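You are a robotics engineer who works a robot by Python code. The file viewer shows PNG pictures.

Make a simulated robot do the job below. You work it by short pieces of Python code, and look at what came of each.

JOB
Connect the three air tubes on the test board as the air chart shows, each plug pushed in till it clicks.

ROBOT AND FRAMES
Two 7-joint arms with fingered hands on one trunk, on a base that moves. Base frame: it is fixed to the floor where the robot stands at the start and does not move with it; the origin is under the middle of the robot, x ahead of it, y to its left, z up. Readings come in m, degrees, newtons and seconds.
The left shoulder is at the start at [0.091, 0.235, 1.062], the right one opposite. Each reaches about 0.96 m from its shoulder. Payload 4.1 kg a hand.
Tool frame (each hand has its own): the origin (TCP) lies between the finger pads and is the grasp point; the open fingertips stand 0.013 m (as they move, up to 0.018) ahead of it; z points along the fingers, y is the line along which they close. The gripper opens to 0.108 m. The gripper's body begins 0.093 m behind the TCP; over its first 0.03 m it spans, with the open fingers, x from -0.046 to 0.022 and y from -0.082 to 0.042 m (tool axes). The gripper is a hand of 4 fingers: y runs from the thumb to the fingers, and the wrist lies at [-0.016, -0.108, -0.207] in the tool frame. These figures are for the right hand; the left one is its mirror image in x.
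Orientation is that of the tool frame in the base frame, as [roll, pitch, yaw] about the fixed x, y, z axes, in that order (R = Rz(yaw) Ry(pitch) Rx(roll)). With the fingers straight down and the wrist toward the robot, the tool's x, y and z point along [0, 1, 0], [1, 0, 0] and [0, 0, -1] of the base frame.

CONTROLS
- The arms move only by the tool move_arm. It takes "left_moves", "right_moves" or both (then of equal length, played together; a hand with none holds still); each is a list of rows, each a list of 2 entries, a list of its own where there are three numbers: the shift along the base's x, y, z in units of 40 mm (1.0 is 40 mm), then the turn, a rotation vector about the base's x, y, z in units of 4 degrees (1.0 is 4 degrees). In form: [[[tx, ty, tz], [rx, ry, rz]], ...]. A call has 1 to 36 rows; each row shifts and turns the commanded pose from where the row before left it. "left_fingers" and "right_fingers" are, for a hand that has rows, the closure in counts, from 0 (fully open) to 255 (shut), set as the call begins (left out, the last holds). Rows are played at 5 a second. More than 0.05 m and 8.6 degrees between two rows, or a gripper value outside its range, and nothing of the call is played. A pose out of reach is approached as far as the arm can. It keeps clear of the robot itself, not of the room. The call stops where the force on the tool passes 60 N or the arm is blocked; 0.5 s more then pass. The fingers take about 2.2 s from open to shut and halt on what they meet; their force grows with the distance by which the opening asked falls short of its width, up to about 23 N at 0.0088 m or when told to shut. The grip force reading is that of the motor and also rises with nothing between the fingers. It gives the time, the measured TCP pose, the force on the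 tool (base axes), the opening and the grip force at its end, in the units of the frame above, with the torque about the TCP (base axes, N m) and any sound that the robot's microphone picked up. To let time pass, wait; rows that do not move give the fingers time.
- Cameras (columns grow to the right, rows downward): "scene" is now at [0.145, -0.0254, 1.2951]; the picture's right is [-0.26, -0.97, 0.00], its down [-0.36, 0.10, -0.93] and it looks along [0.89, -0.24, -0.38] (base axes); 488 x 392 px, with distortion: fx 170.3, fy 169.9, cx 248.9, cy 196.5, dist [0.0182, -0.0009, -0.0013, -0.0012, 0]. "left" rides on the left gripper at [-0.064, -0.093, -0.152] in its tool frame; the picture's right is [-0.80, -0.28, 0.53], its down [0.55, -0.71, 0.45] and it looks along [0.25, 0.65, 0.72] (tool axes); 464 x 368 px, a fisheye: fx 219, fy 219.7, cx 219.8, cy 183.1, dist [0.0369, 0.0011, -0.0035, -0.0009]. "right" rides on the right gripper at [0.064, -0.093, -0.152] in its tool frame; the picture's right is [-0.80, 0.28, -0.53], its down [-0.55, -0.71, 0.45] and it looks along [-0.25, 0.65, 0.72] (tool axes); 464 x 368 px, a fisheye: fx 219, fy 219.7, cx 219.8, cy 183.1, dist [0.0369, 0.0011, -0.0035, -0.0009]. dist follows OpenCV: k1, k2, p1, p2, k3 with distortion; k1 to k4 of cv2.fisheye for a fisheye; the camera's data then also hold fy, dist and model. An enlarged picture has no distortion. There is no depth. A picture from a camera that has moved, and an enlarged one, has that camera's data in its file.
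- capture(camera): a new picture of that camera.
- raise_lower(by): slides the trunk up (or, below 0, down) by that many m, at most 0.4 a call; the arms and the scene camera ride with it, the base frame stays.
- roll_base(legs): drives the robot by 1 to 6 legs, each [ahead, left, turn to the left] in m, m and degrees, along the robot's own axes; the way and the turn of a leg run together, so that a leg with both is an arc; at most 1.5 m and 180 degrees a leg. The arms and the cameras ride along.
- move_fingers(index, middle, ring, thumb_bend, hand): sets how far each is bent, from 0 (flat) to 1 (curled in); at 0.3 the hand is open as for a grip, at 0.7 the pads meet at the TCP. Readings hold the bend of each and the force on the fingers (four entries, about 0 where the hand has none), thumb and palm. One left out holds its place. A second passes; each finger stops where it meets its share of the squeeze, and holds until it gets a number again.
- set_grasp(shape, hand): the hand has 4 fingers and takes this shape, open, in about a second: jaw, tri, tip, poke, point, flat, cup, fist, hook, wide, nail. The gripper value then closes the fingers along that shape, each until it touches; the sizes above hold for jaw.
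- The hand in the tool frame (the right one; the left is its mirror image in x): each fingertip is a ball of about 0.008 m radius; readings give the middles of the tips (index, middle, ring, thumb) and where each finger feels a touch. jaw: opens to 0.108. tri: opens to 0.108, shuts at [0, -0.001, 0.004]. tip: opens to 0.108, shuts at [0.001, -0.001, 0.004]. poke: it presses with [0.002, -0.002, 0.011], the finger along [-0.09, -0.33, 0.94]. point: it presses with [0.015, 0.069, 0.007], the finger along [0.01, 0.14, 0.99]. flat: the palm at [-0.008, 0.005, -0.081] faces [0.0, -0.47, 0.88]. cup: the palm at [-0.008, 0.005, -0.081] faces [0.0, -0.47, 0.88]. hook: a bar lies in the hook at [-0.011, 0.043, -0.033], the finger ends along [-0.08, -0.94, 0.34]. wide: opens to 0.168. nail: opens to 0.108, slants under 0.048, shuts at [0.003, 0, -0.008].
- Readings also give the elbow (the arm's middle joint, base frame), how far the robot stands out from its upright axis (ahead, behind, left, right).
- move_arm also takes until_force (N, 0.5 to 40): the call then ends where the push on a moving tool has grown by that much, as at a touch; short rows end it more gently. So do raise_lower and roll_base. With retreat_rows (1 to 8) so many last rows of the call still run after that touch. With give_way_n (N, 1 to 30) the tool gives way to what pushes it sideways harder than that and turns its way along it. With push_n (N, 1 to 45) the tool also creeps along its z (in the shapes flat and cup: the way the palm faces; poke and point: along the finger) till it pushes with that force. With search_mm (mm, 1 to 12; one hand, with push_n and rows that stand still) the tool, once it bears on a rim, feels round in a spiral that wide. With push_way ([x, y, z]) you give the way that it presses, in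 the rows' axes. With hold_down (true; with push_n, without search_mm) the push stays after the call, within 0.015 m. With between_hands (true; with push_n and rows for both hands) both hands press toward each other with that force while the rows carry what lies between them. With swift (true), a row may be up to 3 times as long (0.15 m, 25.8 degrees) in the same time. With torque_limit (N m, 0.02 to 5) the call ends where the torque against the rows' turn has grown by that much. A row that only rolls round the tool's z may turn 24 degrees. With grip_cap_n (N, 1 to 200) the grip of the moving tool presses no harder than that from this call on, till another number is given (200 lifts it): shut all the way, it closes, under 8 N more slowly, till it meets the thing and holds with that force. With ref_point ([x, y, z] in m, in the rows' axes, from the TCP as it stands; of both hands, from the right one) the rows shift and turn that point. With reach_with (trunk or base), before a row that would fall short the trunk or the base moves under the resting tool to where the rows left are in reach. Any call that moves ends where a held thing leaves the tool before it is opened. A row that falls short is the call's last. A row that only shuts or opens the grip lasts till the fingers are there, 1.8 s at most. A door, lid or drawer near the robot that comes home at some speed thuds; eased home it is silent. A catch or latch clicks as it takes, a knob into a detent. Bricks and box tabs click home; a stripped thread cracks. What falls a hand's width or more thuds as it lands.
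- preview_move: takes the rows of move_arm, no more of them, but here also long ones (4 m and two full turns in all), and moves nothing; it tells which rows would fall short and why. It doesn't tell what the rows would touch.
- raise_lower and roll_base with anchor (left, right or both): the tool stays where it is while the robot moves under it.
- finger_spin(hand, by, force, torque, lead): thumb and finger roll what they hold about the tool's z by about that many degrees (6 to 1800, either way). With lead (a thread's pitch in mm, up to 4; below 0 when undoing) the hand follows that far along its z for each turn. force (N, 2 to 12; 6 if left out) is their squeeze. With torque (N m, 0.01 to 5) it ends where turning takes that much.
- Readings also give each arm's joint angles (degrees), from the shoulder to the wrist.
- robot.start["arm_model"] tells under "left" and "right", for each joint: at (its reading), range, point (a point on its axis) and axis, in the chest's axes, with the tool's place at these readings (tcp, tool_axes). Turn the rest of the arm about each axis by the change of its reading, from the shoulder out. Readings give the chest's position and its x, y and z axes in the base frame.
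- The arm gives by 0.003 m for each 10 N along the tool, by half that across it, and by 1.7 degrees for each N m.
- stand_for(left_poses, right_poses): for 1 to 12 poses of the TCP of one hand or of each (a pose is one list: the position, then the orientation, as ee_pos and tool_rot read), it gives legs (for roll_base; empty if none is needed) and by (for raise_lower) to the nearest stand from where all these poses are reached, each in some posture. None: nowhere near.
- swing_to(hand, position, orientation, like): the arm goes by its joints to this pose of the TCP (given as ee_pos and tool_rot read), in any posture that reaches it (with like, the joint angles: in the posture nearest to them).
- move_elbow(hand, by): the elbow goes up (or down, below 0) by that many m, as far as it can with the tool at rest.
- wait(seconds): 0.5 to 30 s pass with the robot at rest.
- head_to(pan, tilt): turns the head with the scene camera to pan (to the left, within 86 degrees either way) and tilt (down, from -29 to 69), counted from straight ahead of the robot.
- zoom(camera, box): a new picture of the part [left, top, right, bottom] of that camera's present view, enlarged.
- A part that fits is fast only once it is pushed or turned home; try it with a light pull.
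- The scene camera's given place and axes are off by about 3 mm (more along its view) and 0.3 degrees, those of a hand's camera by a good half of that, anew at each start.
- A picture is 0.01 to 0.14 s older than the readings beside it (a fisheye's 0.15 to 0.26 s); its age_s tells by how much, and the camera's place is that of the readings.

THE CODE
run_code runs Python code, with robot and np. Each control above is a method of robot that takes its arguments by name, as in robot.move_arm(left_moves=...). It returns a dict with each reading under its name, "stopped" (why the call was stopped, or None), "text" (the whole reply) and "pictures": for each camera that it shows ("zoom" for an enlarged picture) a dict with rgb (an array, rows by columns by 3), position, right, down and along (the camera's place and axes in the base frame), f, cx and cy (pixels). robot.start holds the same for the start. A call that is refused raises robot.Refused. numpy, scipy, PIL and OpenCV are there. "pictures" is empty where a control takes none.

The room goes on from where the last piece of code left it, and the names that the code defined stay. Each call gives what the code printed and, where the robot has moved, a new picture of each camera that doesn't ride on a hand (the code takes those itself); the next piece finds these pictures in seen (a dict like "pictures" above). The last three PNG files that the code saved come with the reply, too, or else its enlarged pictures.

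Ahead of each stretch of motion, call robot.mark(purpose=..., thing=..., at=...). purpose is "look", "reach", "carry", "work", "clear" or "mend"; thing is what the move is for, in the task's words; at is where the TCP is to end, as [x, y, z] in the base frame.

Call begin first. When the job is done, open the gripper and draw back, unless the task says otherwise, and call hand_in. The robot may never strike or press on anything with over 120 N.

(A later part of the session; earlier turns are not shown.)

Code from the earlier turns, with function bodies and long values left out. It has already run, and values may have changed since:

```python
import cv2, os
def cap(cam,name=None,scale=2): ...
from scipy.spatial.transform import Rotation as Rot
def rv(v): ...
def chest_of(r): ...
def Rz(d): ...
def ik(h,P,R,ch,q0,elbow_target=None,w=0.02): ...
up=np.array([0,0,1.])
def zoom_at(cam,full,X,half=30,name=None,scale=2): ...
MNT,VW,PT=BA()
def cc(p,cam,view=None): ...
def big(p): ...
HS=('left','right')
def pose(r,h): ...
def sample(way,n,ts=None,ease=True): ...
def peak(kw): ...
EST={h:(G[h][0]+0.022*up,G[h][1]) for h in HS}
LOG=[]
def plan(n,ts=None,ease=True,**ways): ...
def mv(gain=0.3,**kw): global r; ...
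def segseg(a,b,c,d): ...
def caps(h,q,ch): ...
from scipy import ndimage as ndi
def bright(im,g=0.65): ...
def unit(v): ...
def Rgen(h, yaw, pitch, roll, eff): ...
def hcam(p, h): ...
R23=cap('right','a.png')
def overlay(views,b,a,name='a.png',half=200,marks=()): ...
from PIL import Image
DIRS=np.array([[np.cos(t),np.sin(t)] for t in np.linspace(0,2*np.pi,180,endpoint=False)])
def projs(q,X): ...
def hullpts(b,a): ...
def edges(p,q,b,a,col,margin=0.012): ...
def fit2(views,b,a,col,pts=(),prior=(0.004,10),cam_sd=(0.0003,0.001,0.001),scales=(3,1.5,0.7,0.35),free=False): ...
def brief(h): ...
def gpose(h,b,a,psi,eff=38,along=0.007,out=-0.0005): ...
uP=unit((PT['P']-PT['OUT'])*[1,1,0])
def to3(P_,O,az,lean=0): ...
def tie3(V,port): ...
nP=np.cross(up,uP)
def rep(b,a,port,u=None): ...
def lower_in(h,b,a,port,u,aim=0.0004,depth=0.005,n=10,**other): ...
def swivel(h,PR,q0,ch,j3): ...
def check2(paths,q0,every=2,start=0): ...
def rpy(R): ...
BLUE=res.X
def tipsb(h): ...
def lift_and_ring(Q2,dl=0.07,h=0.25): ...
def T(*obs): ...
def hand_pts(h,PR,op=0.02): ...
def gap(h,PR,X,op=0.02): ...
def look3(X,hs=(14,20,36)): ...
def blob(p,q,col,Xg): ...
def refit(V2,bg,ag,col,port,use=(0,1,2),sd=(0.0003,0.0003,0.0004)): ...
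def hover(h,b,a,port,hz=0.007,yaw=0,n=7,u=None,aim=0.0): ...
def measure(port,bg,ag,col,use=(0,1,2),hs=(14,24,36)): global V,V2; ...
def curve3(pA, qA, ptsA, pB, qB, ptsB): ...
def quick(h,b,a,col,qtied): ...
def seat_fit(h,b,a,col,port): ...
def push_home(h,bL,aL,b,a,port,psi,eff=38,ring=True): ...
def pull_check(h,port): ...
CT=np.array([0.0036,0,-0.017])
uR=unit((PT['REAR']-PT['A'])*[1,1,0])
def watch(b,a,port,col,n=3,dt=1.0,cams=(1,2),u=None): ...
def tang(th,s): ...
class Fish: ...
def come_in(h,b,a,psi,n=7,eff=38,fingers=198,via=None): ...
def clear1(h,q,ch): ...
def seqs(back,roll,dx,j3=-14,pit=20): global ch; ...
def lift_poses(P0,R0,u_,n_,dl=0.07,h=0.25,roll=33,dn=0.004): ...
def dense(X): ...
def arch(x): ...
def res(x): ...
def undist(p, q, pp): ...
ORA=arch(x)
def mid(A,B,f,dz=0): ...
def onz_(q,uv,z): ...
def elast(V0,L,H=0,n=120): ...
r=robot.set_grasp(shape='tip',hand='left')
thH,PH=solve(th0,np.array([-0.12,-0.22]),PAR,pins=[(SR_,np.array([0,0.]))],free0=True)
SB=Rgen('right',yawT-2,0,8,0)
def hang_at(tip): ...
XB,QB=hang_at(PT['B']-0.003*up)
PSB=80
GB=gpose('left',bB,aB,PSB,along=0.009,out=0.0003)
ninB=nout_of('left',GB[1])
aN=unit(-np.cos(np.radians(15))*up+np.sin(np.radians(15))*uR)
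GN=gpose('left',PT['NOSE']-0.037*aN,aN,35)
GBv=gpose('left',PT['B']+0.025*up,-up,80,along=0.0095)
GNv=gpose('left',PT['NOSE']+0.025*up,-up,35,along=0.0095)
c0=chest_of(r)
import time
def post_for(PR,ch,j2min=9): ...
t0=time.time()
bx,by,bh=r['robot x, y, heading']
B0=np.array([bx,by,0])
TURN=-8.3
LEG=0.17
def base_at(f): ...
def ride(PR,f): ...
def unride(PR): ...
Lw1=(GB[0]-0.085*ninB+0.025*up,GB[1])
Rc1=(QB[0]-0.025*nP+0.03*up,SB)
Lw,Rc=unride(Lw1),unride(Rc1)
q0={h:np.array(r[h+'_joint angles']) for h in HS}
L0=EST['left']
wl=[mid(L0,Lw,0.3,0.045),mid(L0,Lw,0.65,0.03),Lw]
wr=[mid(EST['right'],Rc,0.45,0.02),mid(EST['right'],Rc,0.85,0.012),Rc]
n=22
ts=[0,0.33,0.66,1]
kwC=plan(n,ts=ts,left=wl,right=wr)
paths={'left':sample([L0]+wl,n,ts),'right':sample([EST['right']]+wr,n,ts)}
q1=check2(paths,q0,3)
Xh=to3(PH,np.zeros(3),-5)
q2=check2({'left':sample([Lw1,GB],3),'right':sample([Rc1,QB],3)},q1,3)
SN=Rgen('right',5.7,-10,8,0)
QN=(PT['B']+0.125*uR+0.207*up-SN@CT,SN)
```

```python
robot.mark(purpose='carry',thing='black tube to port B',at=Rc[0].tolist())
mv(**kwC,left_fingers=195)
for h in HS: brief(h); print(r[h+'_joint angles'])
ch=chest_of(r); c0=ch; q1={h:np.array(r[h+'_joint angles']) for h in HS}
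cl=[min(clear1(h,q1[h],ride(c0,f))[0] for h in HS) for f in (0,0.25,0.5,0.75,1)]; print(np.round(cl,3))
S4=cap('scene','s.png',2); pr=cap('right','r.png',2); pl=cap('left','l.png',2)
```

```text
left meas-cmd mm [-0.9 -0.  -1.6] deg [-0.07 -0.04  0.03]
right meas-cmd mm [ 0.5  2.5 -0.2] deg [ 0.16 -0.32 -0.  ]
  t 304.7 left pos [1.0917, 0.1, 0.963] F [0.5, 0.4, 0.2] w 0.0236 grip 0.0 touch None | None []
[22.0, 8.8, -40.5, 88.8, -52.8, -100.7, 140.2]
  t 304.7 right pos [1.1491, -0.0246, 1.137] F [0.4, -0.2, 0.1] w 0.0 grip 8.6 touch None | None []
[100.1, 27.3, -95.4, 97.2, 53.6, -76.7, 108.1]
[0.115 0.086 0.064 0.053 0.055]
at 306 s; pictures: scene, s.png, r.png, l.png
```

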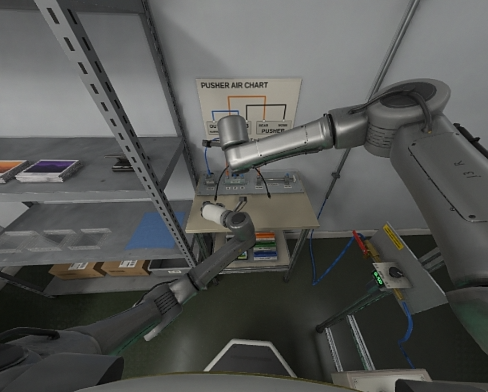

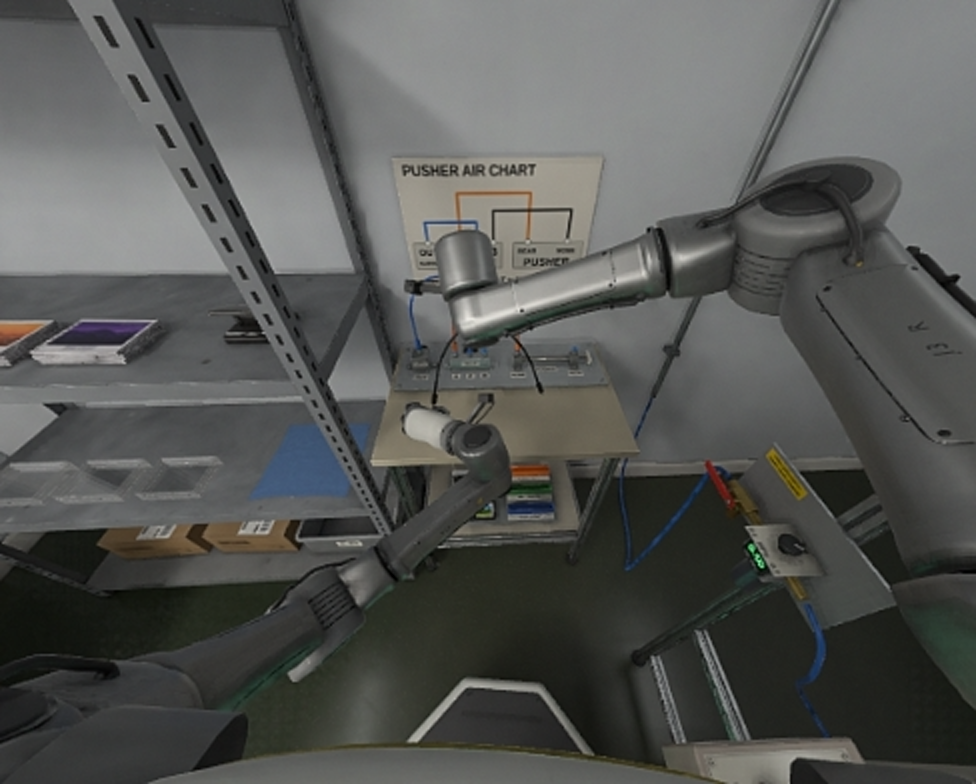

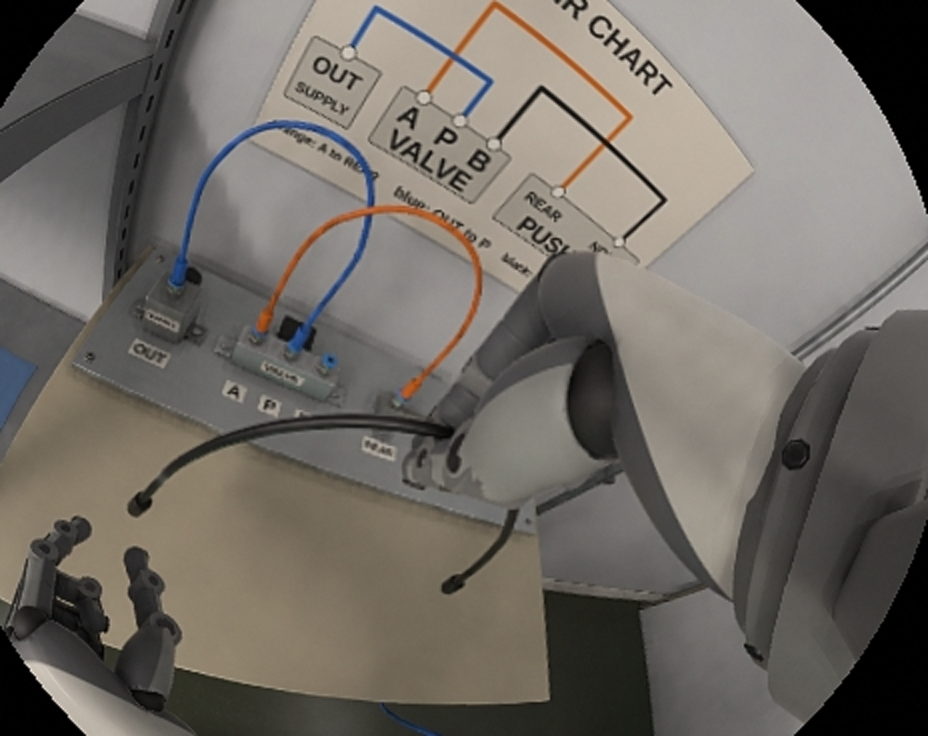

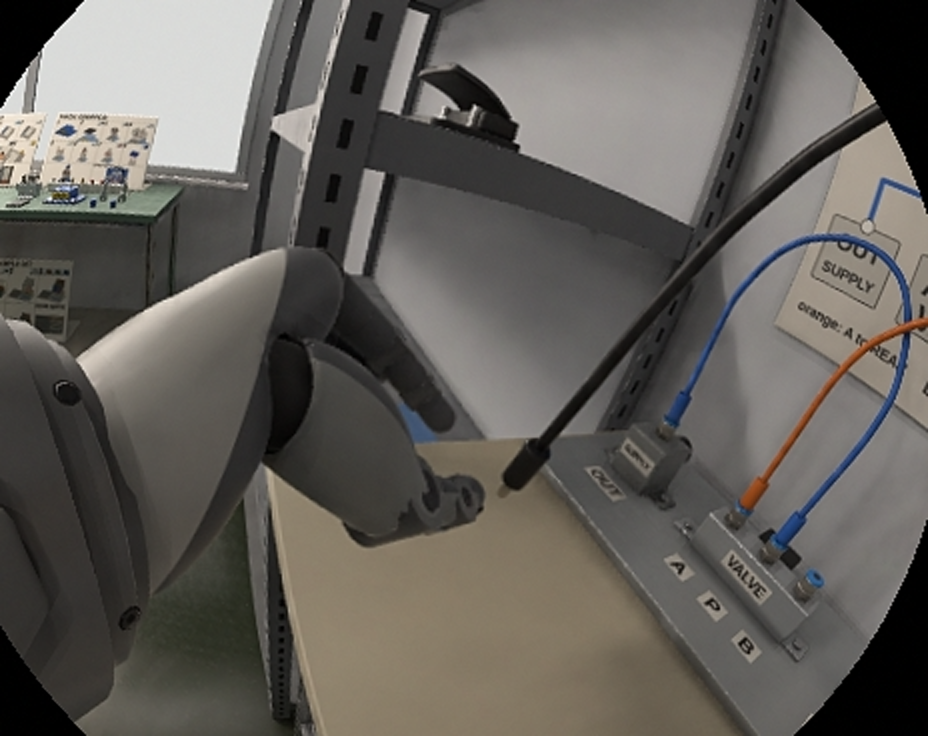

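```python
Cr=EST['right'][0]+EST['right'][1]@CT; Xh=to3(PH,np.zeros(3),2)+Cr; bg,ag=Xh[1],unit(Xh[0]-Xh[1]); print(bg,ag)
V=look3(bg+0.02*ag,hs=(14,24,36))
Image.fromarray(np.hstack([cv2.resize(bright(big(p_)),(464,464)) for p_,_ in V])).save('b.png')
for p_,q_ in V:
    s_=p_['rgb'].astype(float).sum(2); print(np.percentile(s_,[0.3,1,3,10,50,90]).round())
b,a=refit(V,bg,ag,'k','B',use=(0,1,2),sd=(0.001,0.001,0.001)); print(b,a,'tip',b+0.04*a,'rel ring',b+0.04*a-Cr)
```

```text
[1.1425 0.1004 0.9802] [-0.0089  0.2538 -0.9672]
[ 35.  53.  74. 151. 258. 325.]
[ 58.  90. 118. 301. 353. 370.]
[ 28.  45.  51.  88. 266. 384.]
blob [1.1321 0.0971 0.9569] [0.8 0.8]
fit2 inliers [29, 17, 33] rms mm [0.23, 0.2, 0.2] cam offs [-0.2 -0.2 -0.   0.4  0.3  0. ]
[1.1326 0.0935 0.9735] [-0.005   0.2458 -0.9693] tip [1.1324 0.1033 0.9347] rel ring [-0.0143  0.1258 -0.2193]
at 307 s; pictures: b.png, a.png
```

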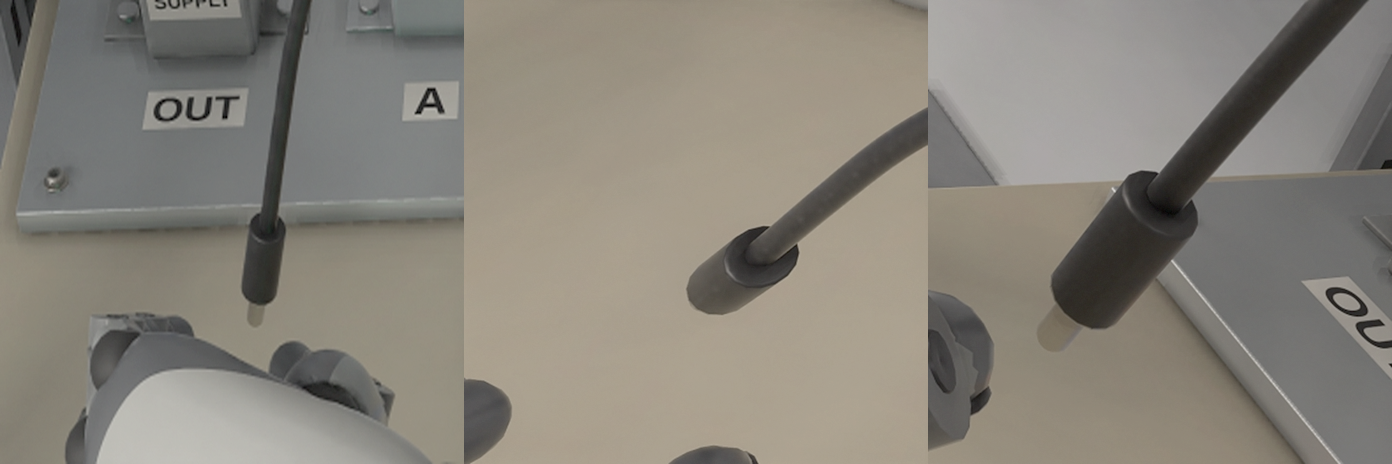

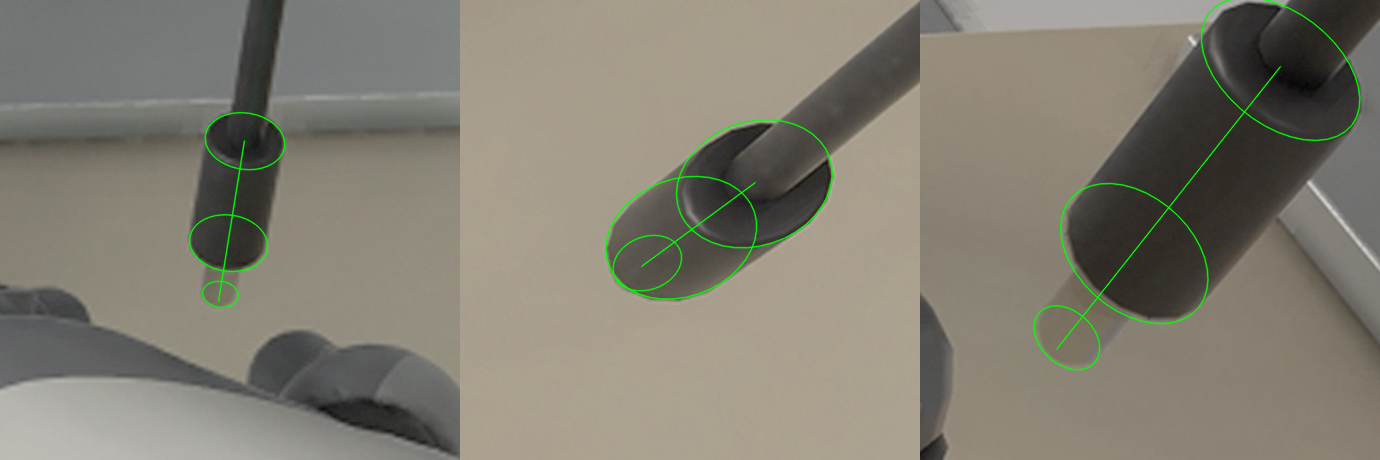

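```python
if 'edges_col' not in globals(): edges_col=edges
def edges(p,q,b,a,col,margin=0.012):
    if col!='k': return edges_col(p,q,b,a,col,margin)
    S_=np.sqrt(big(p).astype(np.float32).sum(2)+10); G_=cv2.GaussianBlur(S_,(0,0),1.8)
    gx=cv2.Sobel(G_,cv2.CV_32F,1,0)/8; gy=cv2.Sobel(G_,cv2.CV_32F,0,1)/8; m=np.hypot(gx,gy)
    ys,xs=np.nonzero(m>0.22); pts=np.c_[xs,ys].astype(float); n=np.c_[gx[ys,xs],gy[ys,xs]]/m[ys,xs][:,None]
    at=lambda I,P: ndi.map_coordinates(I,[P[:,1],P[:,0]],order=1,mode='nearest')
    m0,m1,m2=m[ys,xs],at(m,pts+n),at(m,pts-n); k=(m0>=m1)&(m0>m2); pts,n,m0,m1,m2=pts[k],n[k],m0[k],m1[k],m2[k]
    pts=pts+n*(0.5*(m1-m2)/(2*m0-m1-m2+1e-6))[:,None]+0.4*n
    inn,out=at(G_,pts-6*n)**2,at(G_,pts+6*n)**2; k=(inn<215)&(out>1.3*inn)&(out>110); pts,n=pts[k],n[k]
    pxm=2*q['f']/np.linalg.norm(b-q['position'])
    h=(projs(q,hullpts(b,a))@DIRS.T).max(0); d=(pts@DIRS.T-h).max(1); k=np.nonzero((d<0.006*pxm)&(d>-0.0055*pxm))[0]
    k=k[np.random.RandomState(0).permutation(len(k))[:170]]; return pts[k],n[k],pxm
def fitk(V_,b,a,use=(0,1,2),sd=(0.0003,0.0003,0.0004),port=None):
    W=[V_[k] for k in use]
    b,a=fit2(W,b,a,'k',prior=(0.01,8),cam_sd=[sd[k] for k in use],scales=(2,1.2,0.7,0.35)); overlay(V_,b,a,'a.png',230,marks=[PT[port]] if port else []); return b,a
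t0=time.time(); b,a=fitk(V,b,a,sd=(0.001,0.001,0.001)); print(b,a,'rel ring',b+0.04*a-Cr,time.time()-t0)
Xe=Xh[-2]; pa=zoom_at('scene',S4,Xe,14); pb=zoom_at('right',hcam(R23,'right'),Xe,24); W2=[(pa,cc(pa,'scene')),(pb,hcam(pb,'right'))]
Image.fromarray(np.hstack([cv2.resize(bright(big(pa)),(488,392)),cv2.resize(bright(big(pb)),(464,464))[:392]])).save('b.png')
```

```text
fit2 inliers [113, 105, 111] rms mm [0.14, 0.09, 0.12] cam offs [-0.2 -0.1  0.   0.3  0.3 -0. ]
[1.1329 0.0934 0.9733] [-0.0247  0.2497 -0.968 ] rel ring [-0.0149  0.1259 -0.2194] 0.7100753784179688
at 307 s; pictures: a.png, b.png
```

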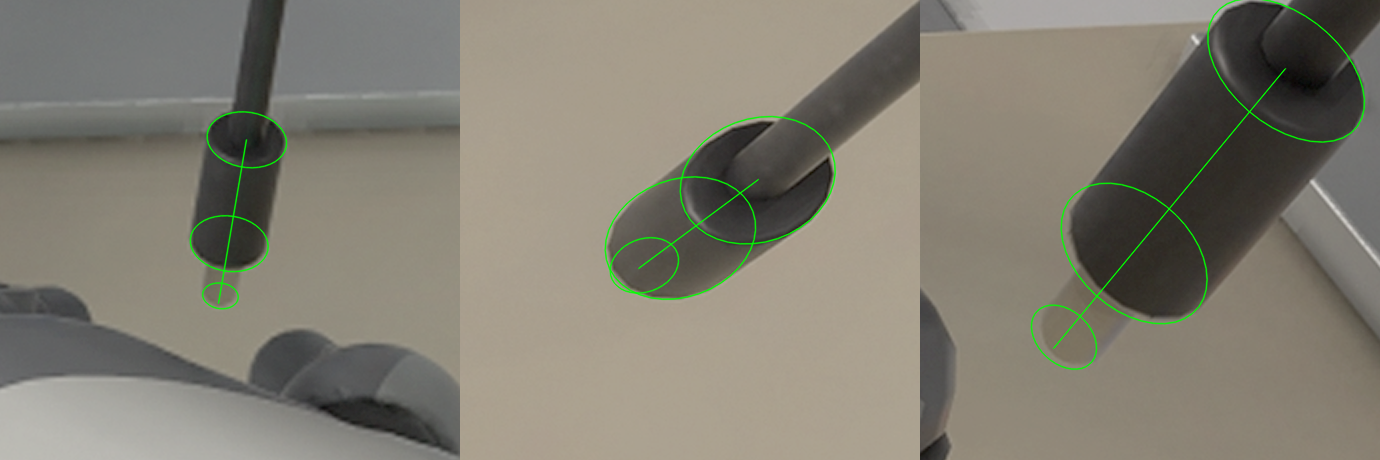

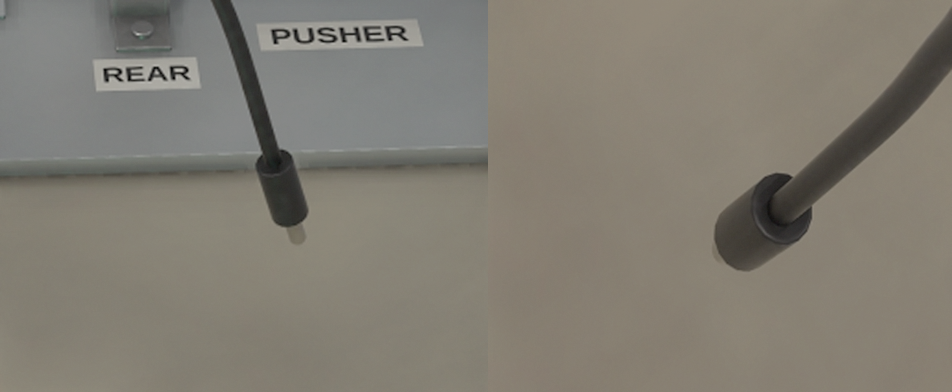

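```python
X,e=T((W2[0][1],2*274,2*160),(W2[1][1],2*(781-488),2*209)); print(X,e)
b2,a2=fitk(W2,X,unit(Xh[-1]-Xh[-2]),use=(0,1),sd=(0.001,0.001)); print(b2,a2,'rel ring',b2+0.04*a2-Cr)
d=b2+0.04*a2-(b+0.04*a); print('plane yaw',np.degrees(np.arctan2(d[0],-d[1])),'tool',rpy(EST['right'][1]))
```

```text
[ 1.1517 -0.1475  0.9839] [0.3 0.3]
fit2 inliers [113, 112] rms mm [0.17, 0.09] cam offs [-0.1  0.3  0.1 -0.2]
[ 1.152  -0.1479  0.9831] [ 0.0354 -0.2876 -0.9571] rel ring [ 0.0066 -0.1369 -0.2092]
plane yaw 4.677065231141389 tool [171.9100001407334, -0.05999996161800382, 83.29989004412063]
at 307 s; pictures: a.png
```

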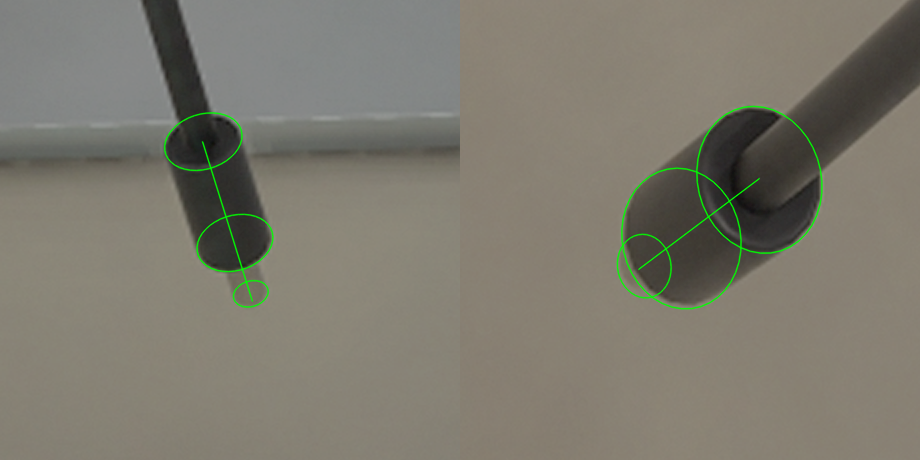

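```python
robot.mark(purpose='carry',thing='black tube to port B',at=Rc1[0].tolist())
old={h:EST[h] for h in HS}; ob=r['robot x, y, heading']
r=robot.roll_base(legs=[[LEG,0,TURN]]); LOG.append(r); nb=r['robot x, y, heading']; print(nb,r['stopped'],[l for l in r['text'].split('\n') if 'heard' in l])
Y=Rz(nb[2]-ob[2])
for h in HS:
    Pp_=np.r_[nb[:2],0]+Y@(old[h][0]-np.r_[ob[:2],0]); Pm,Rm=pose(r,h); print(h,'pred-meas',((Pp_-Pm)*1000).round(1)); EST[h]=((Pp_+Pm)/2,rv(0.5*Rot.from_matrix(Rm@(Y@old[h][1]).T).as_rotvec())@Y@old[h][1]); brief(h)
bg=EST['right'][0]+Y@(b-old['right'][0]); ag=Y@a; ch=chest_of(r)
S4=cap('scene','s.png',2)
V=look3(bg+0.03*ag,hs=(16,26,44))
Image.fromarray(np.hstack([cv2.resize(bright(big(p_)),(464,464)) for p_,_ in V])).save('b.png')
b,a=refit(V,bg,ag,'k','B',use=(0,1,2),sd=(0.001,0.001,0.001)); rep(b,a,'B')
```

```text
[0.61, -0.1126, -8.5] None []
left pred-meas [-0.7 -3.4 -0.5]
  t 319.0 left pos [1.2842, -0.0088, 0.9646] F [0.2, -0.2, 0.1] w 0.0236 grip 0.0 touch None | None []
right pred-meas [-2.4 -5.7 -1.2]
  t 319.0 right pos [1.3223, -0.14, 1.1384] F [0.4, -0.2, -0.9] w 0.0 grip 8.0 touch None | None []
blob [1.3846 0.0209 0.9143] [2.4 1.6 1. ]
fit2 inliers [29, 21, 31] rms mm [0.25, 0.27, 0.16] cam offs [-1.2  0.   0.3  0.4  0.7  0.4]
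tip: along row -34.2, toward wall 16.5, up -31.7 | tilt row -23.2 wall -7.2
at 319 s; pictures: scene, s.png, b.png, a.png
```

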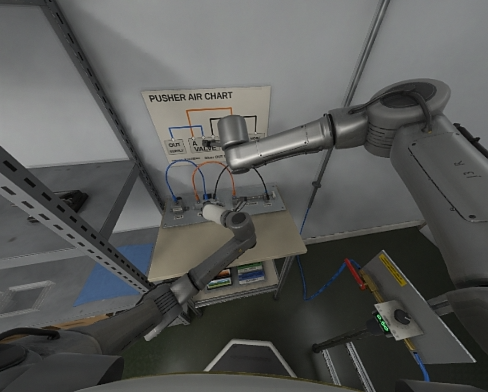

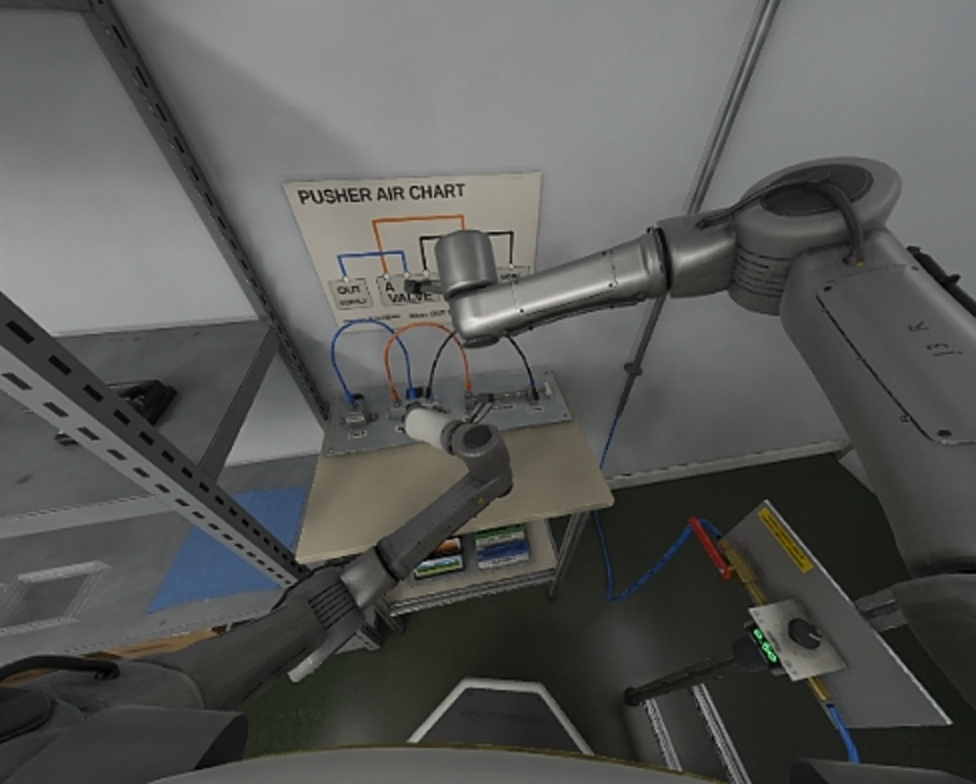

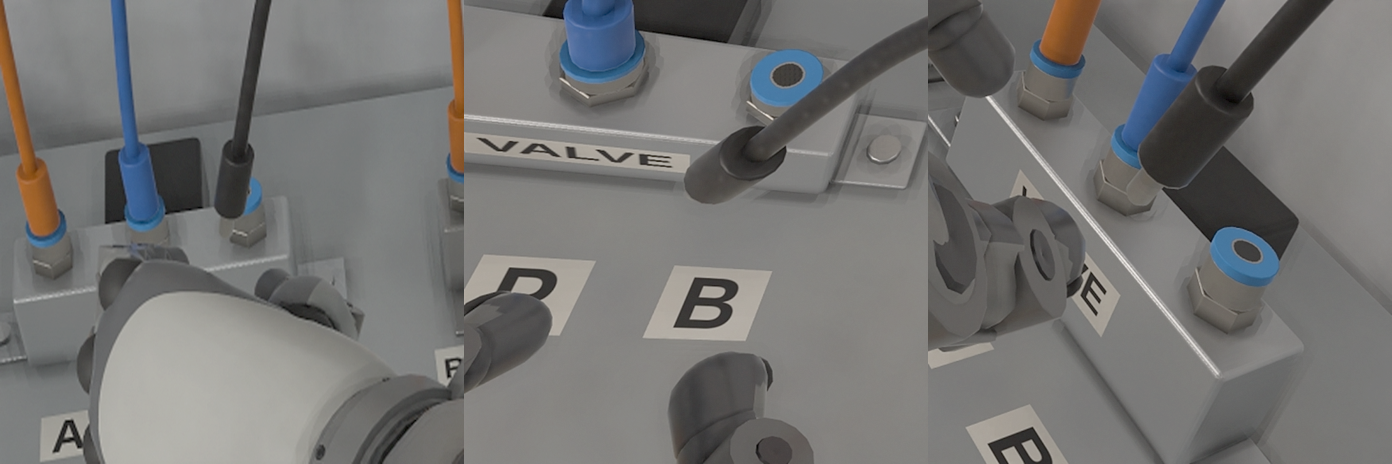

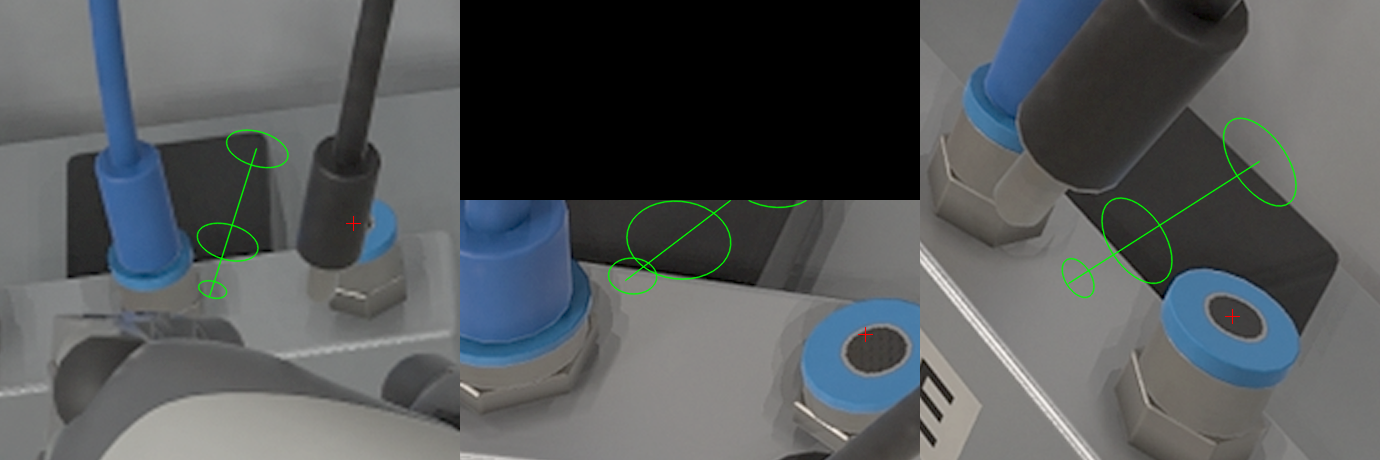

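```python
V2=tie3(V,'B')
X,e=T((V2[0][1],236*976/464,153*784/464),(V2[1][1],2*293,2*152),(V2[2][1],2*297,2*95)); print(X,e)
b,a=fitk(V2,X,ag,port='B'); rep(b,a,'B'); Cr=EST['right'][0]+EST['right'][1]@CT; print(b+0.04*a-Cr,a,'yaw of tip',np.degrees(np.arctan2(-(b+0.04*a-Cr)[0],(b+0.04*a-Cr)[1])),rpy(EST['right'][1]))
```

```text
tie B shift mm [ 0.21 -0.2 ] inl [3, 81] mean d [0.41, -0.03]
tie B shift mm [2.17 2.81] inl [8, 287] mean d [0.59, -0.01]
tie B shift mm [ 0.38 -0.24] inl [64, 332] mean d [0.4, 0.03]
[ 1.3311 -0.0143  0.974 ] [0.7 0.6 0.1]
fit2 inliers [76, 106, 41] rms mm [0.14, 0.11, 0.23] cam offs [ 0.2 -0.1 -0.2 -0.   0.1  0.1]
tip: along row -6.5, toward wall -43.1, up 21.6 | tilt row -16.7 wall 2.4
[ 0.0117  0.136  -0.2184] [ 0.0126  0.2894 -0.9571] yaw of tip -4.908394723801141 [171.80503501226787, -0.08018329093231465, 74.69992664724191]
at 319 s; pictures: a.png
```

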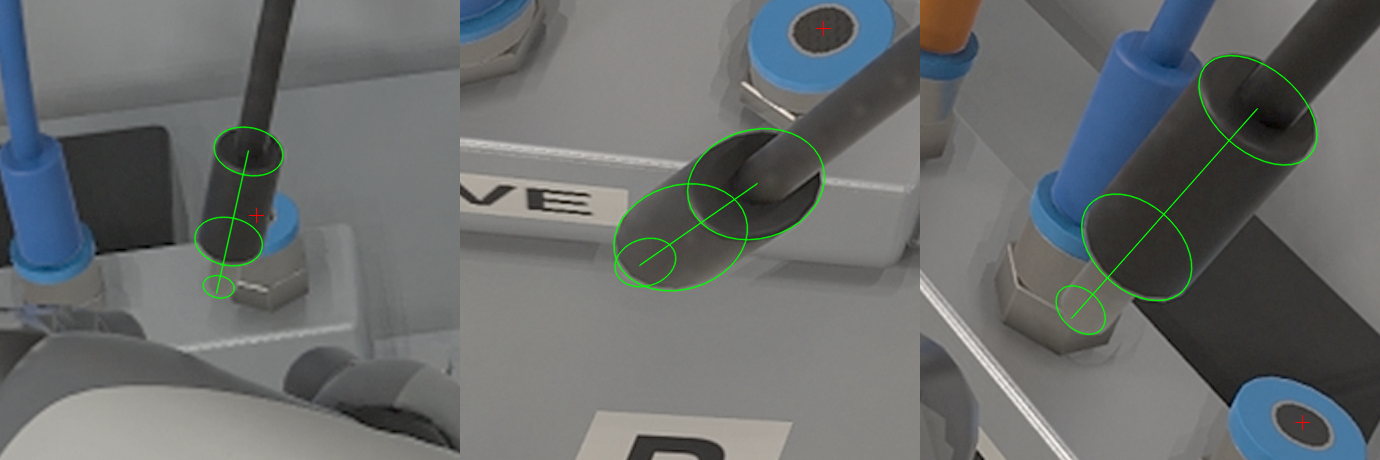

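```python
for h in HS: EST[h]=pose(r,h)
Q,S_=EST['right']; tip=b+0.04*a; print('tip rel ring',tip-Q-S_@CT)
for yw in (0,-4):
    Yw=Rz(yw)
    for hz in (0.007,-0.003,-0.015):
        tg=PT['B']+hz*up; P1=tg-Yw@(tip-Q); Xb=to3(PH-PH[0],tg,-5.5+yw)
        G_=gpose('left',tg-0.04*(Yw@a),Yw@a,PSB,along=0.009)
        ql=ik('left',G_[0],G_[1],ch,np.array(r['left_joint angles']))[0]; qr=ik('right',P1,Yw@S_,ch,np.array(r['right_joint angles']))[0]
        C={'left':caps('left',ql,ch),'right':caps('right',qr,ch)}; arms=min((segseg(a_[1],a_[2],b_[1],b_[2]+1e-6)-a_[3]-b_[3],a_[0],b_[0]) for a_ in C['left'] for b_ in C['right'])
        print(yw,hz,'black-orange %.3f'%(np.linalg.norm(dense(Xb)[:,None]-dense(ORA)[None],axis=2).min()-0.006),'ring-orange',gap('right',(P1,Yw@S_),ORA,0.008),'right tip-NOSE',(Xb[-1]-PT['NOSE']).round(3),'arms %.3f %s-%s'%arms,'left-blue',gap('left',G_,BLUE,0.02),ql.round())
```

```text
tip rel ring [ 0.0105  0.1331 -0.2191]
0 0.007 black-orange 0.011 ring-orange (0.067, 0) right tip-NOSE [-0.052  0.005 -0.002] arms 0.052 cam-fing left-blue (0.014, 2) [ 33.   7. -38.  69. -46. -94. 143.]
0 -0.003 black-orange 0.012 ring-orange (0.062, 0) right tip-NOSE [-0.052  0.005 -0.012] arms 0.052 cam-fing left-blue (0.014, 2) [ 33.   7. -38.  68. -47. -93. 144.]
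0 -0.015 black-orange 0.013 ring-orange (0.057, 0) right tip-NOSE [-0.052  0.005 -0.024] arms 0.052 cam-fing left-blue (0.015, 2) [ 33.   7. -38.  66. -47. -92. 146.]
-4 0.007 black-orange 0.015 ring-orange (0.069, 0) right tip-NOSE [-0.07   0.007 -0.002] arms 0.048 cam-fing left-blue (0.015, 2) [ 33.   7. -38.  69. -47. -93. 144.]
-4 -0.003 black-orange 0.016 ring-orange (0.064, 0) right tip-NOSE [-0.07   0.007 -0.012] arms 0.048 cam-fing left-blue (0.015, 2) [ 33.   7. -38.  68. -47. -93. 145.]
-4 -0.015 black-orange 0.018 ring-orange (0.059, 0) right tip-NOSE [-0.07   0.007 -0.024] arms 0.048 cam-fing left-blue (0.016, 2) [ 32.   7. -39.  66. -47. -92. 147.]
at 319 s; pictures: none, as the robot has not moved
```

```python
def measure_k(port,bg,ag,use=(0,1,2),hs=(14,24,36),u=None):
    global V,V2
    V=look3(bg+0.028*ag,hs=hs); V2=tie3(V,port)
    W=[V2[k] for k in use]; sd=[(0.0003,0.0003,0.0004)[k] for k in use]
    b,a=fit2(W,bg,ag,'k',prior=(0.01,6),cam_sd=sd,scales=(3,2,1.2))
    b,a=fitk(V2,b,a,use=use,port=port); rep(b,a,port,u); return b,a
bg,ag=hover('right',b,a,'B',hz=0.006,n=8)
b,a=measure_k('B',bg,ag)
```

```text
left meas-cmd mm [ 0.   0.1 -0.1] deg [-0.1  -0.07  0.12]
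right meas-cmd mm [-0.5 -0.3  0.4] deg [0. 0. 0.]
tie B shift mm [ 0.1  -0.04] inl [67, 219] mean d [0.28, -0.05]
tie B shift mm [-2.02  0.78] inl [23, 220] mean d [0.41, -0.06]
tie B shift mm [-0.49 -1.94] inl [81, 372] mean d [0.37, -0.03]
fit2 inliers [123, 76, 108] rms mm [0.2, 0.2, 0.23] cam offs [-0.1  0.3  0.  -0.3 -0.1  0.2]
fit2 inliers [107, 85, 104] rms mm [0.15, 0.09, 0.12] cam offs [-0.1  0.1  0.1 -0.1 -0.1  0.1]
tip: along row 2.1, toward wall 1.7, up 4.5 | tilt row -15.8 wall 2.6
at 323 s; pictures: scene, a.png
```

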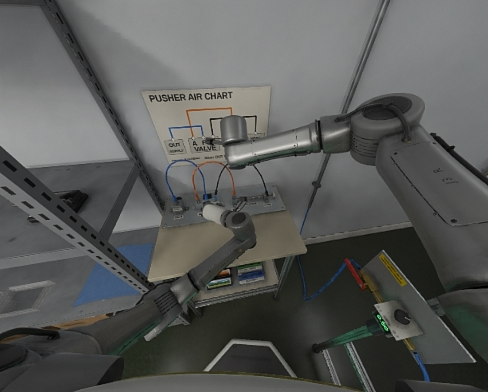

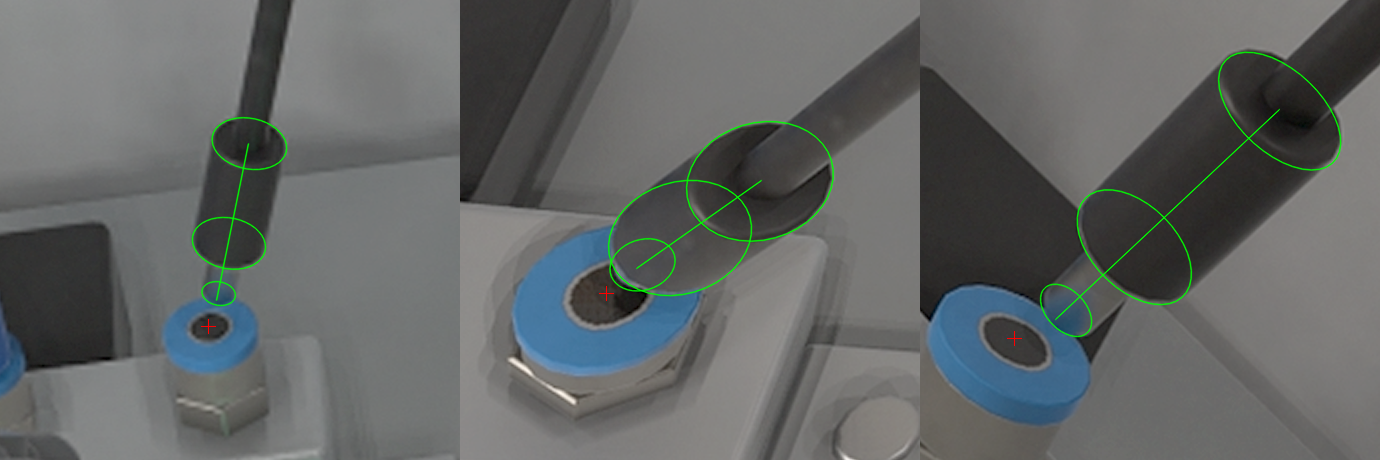

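```python
b,a=watch(b,a,'B','k',n=2,dt=0.6,cams=(0,1,2))
```

```text
323.2 tip: along row 3.0, toward wall 3.9, up 4.8 | tilt row -15.7 wall 3.1
323.9 tip: along row 3.4, toward wall 5.6, up 4.6 | tilt row -15.5 wall 3.5
at 324 s; pictures: scene, a.png
```

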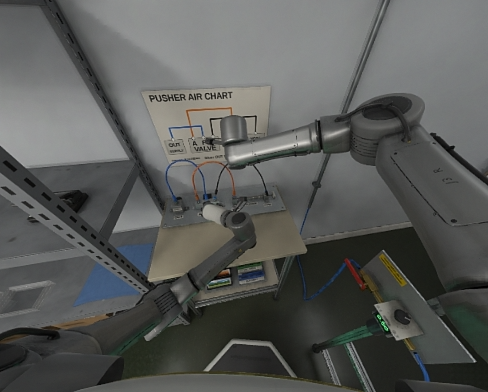

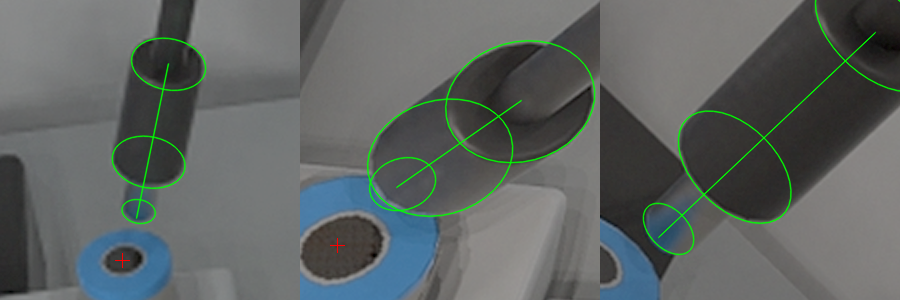

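```python
b,a=watch(b,a,'B','k',n=5,dt=1.0,cams=(0,1,2))
```

```text
324.9 tip: along row 3.8, toward wall 7.3, up 4.5 | tilt row -15.5 wall 3.7
325.9 tip: along row 4.0, toward wall 8.3, up 4.5 | tilt row -15.4 wall 3.8
326.9 tip: along row 4.2, toward wall 9.1, up 4.5 | tilt row -15.2 wall 4.1
327.9 tip: along row 4.6, toward wall 9.6, up 4.4 | tilt row -14.8 wall 3.8
328.9 tip: along row 4.4, toward wall 10.2, up 4.4 | tilt row -15.4 wall 4.0
at 329 s; pictures: scene, a.png
```

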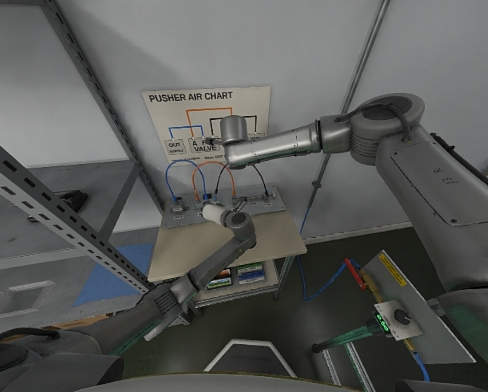

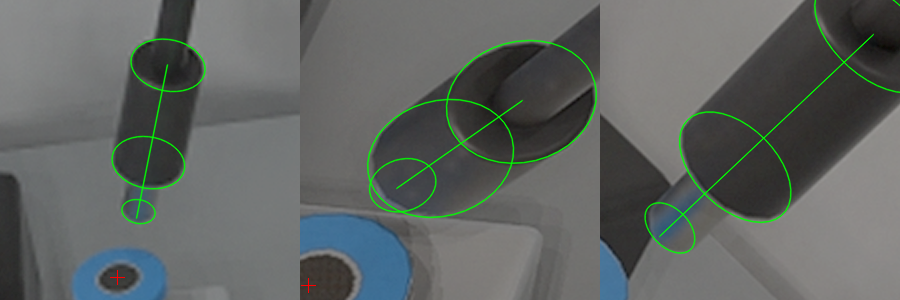

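```python
Q,S_=EST['right']; D=PT['B']+0.0038*up-0.0004*uP-0.0009*nP-(b+0.04*a); print(D)
robot.mark(purpose='carry',thing='black plug over B',at=(Q+D).tolist())
mv(gain=0,**plan(7,right=[(Q+D,S_)])); robot.wait(seconds=1.0)
b,a=measure_k('B',b+D,a)
b,a=watch(b,a,'B','k',n=2,dt=0.6,cams=(0,1,2))
```

```text
[-0.0115  0.0037 -0.0006]
left meas-cmd mm [ 0.   0.  -0.2] deg [0. 0. 0.]
right meas-cmd mm [-0.6  0.3 -1.2] deg [0. 0. 0.]
tie B shift mm [ 0.1 -0.1] inl [69, 216] mean d [0.27, -0.05]
tie B shift mm [-2.01  0.54] inl [2, 222] mean d [0.48, -0.03]
tie B shift mm [-0.45 -1.93] inl [78, 376] mean d [0.39, -0.04]
fit2 inliers [116, 57, 89] rms mm [0.2, 0.55, 0.33] cam offs [ 0.1 -0.2 -0.3  0.   0.5  0.5]
fit2 inliers [109, 74, 81] rms mm [0.15, 0.11, 0.15] cam offs [-0.1  0.2  0.1 -0.1 -0.   0. ]
tip: along row 0.9, toward wall 2.8, up 3.1 | tilt row -15.1 wall 4.7
332.4 tip: along row 0.6, toward wall 2.4, up 3.0 | tilt row -15.1 wall 4.7
333.1 tip: along row 0.4, toward wall 1.9, up 3.1 | tilt row -15.1 wall 4.6
at 333 s; pictures: scene, a.png
```

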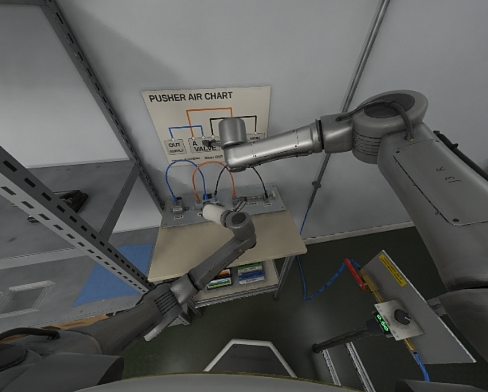

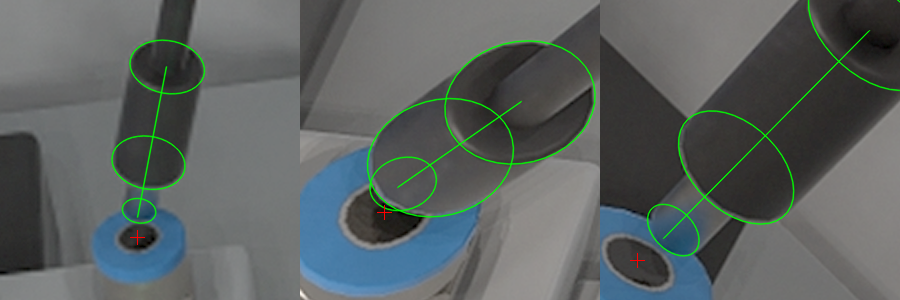

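```python
b,a=watch(b,a,'B','k',n=3,dt=1.0,cams=(0,1,2))
```

```text
334.1 tip: along row 0.5, toward wall 1.6, up 3.1 | tilt row -15.0 wall 4.5
335.1 tip: along row 0.4, toward wall 1.5, up 3.1 | tilt row -15.1 wall 4.4
336.1 tip: along row 0.3, toward wall 1.6, up 3.0 | tilt row -15.2 wall 4.3
at 336 s; pictures: scene, a.png
```

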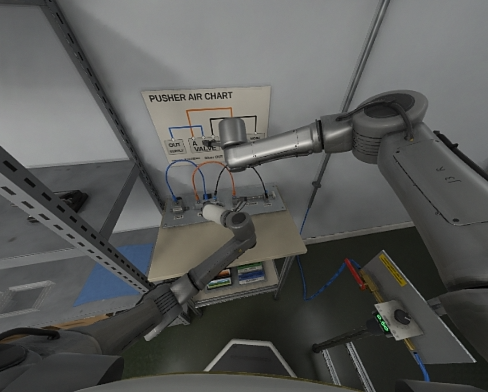

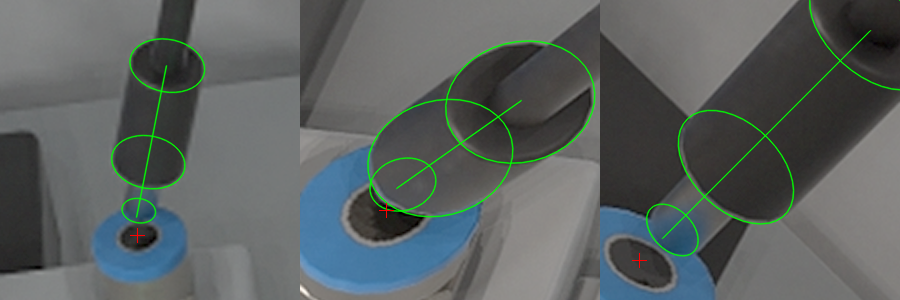

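```python
D2=lower_in('right',b+0.0003*nP,a,'B',uP,aim=-0.0004,depth=0.005,n=10); print(D2)
b,a=measure_k('B',b+D2+0.002*up,a)
```

```text
left meas-cmd mm [ 0.   0.1 -0.2] deg [-0.1  -0.07  0.12]
right meas-cmd mm [-0.9 -0.3 -1.1] deg [0. 0. 0.]
[-0.0019  0.0005 -0.008 ]
tie B shift mm [ 0.17 -0.07] inl [42, 192] mean d [0.27, -0.07]
tie B shift mm [-2.09  0.71] inl [18, 84] mean d [0.39, -0.32]
tie B shift mm [-0.54 -1.92] inl [22, 341] mean d [0.4, -0.09]
fit2 inliers [95, 55, 76] rms mm [0.33, 0.29, 0.33] cam offs [ 0.3 -0.1 -0.6 -0.   0.8  0.6]
fit2 inliers [74, 44, 72] rms mm [0.15, 0.22, 0.14] cam offs [ 0.4 -0.1 -0.6 -0.   0.7  0.5]
tip: along row -4.1, toward wall -1.2, up -0.5 | tilt row -15.4 wall 1.9
at 339 s; pictures: scene, a.png
```

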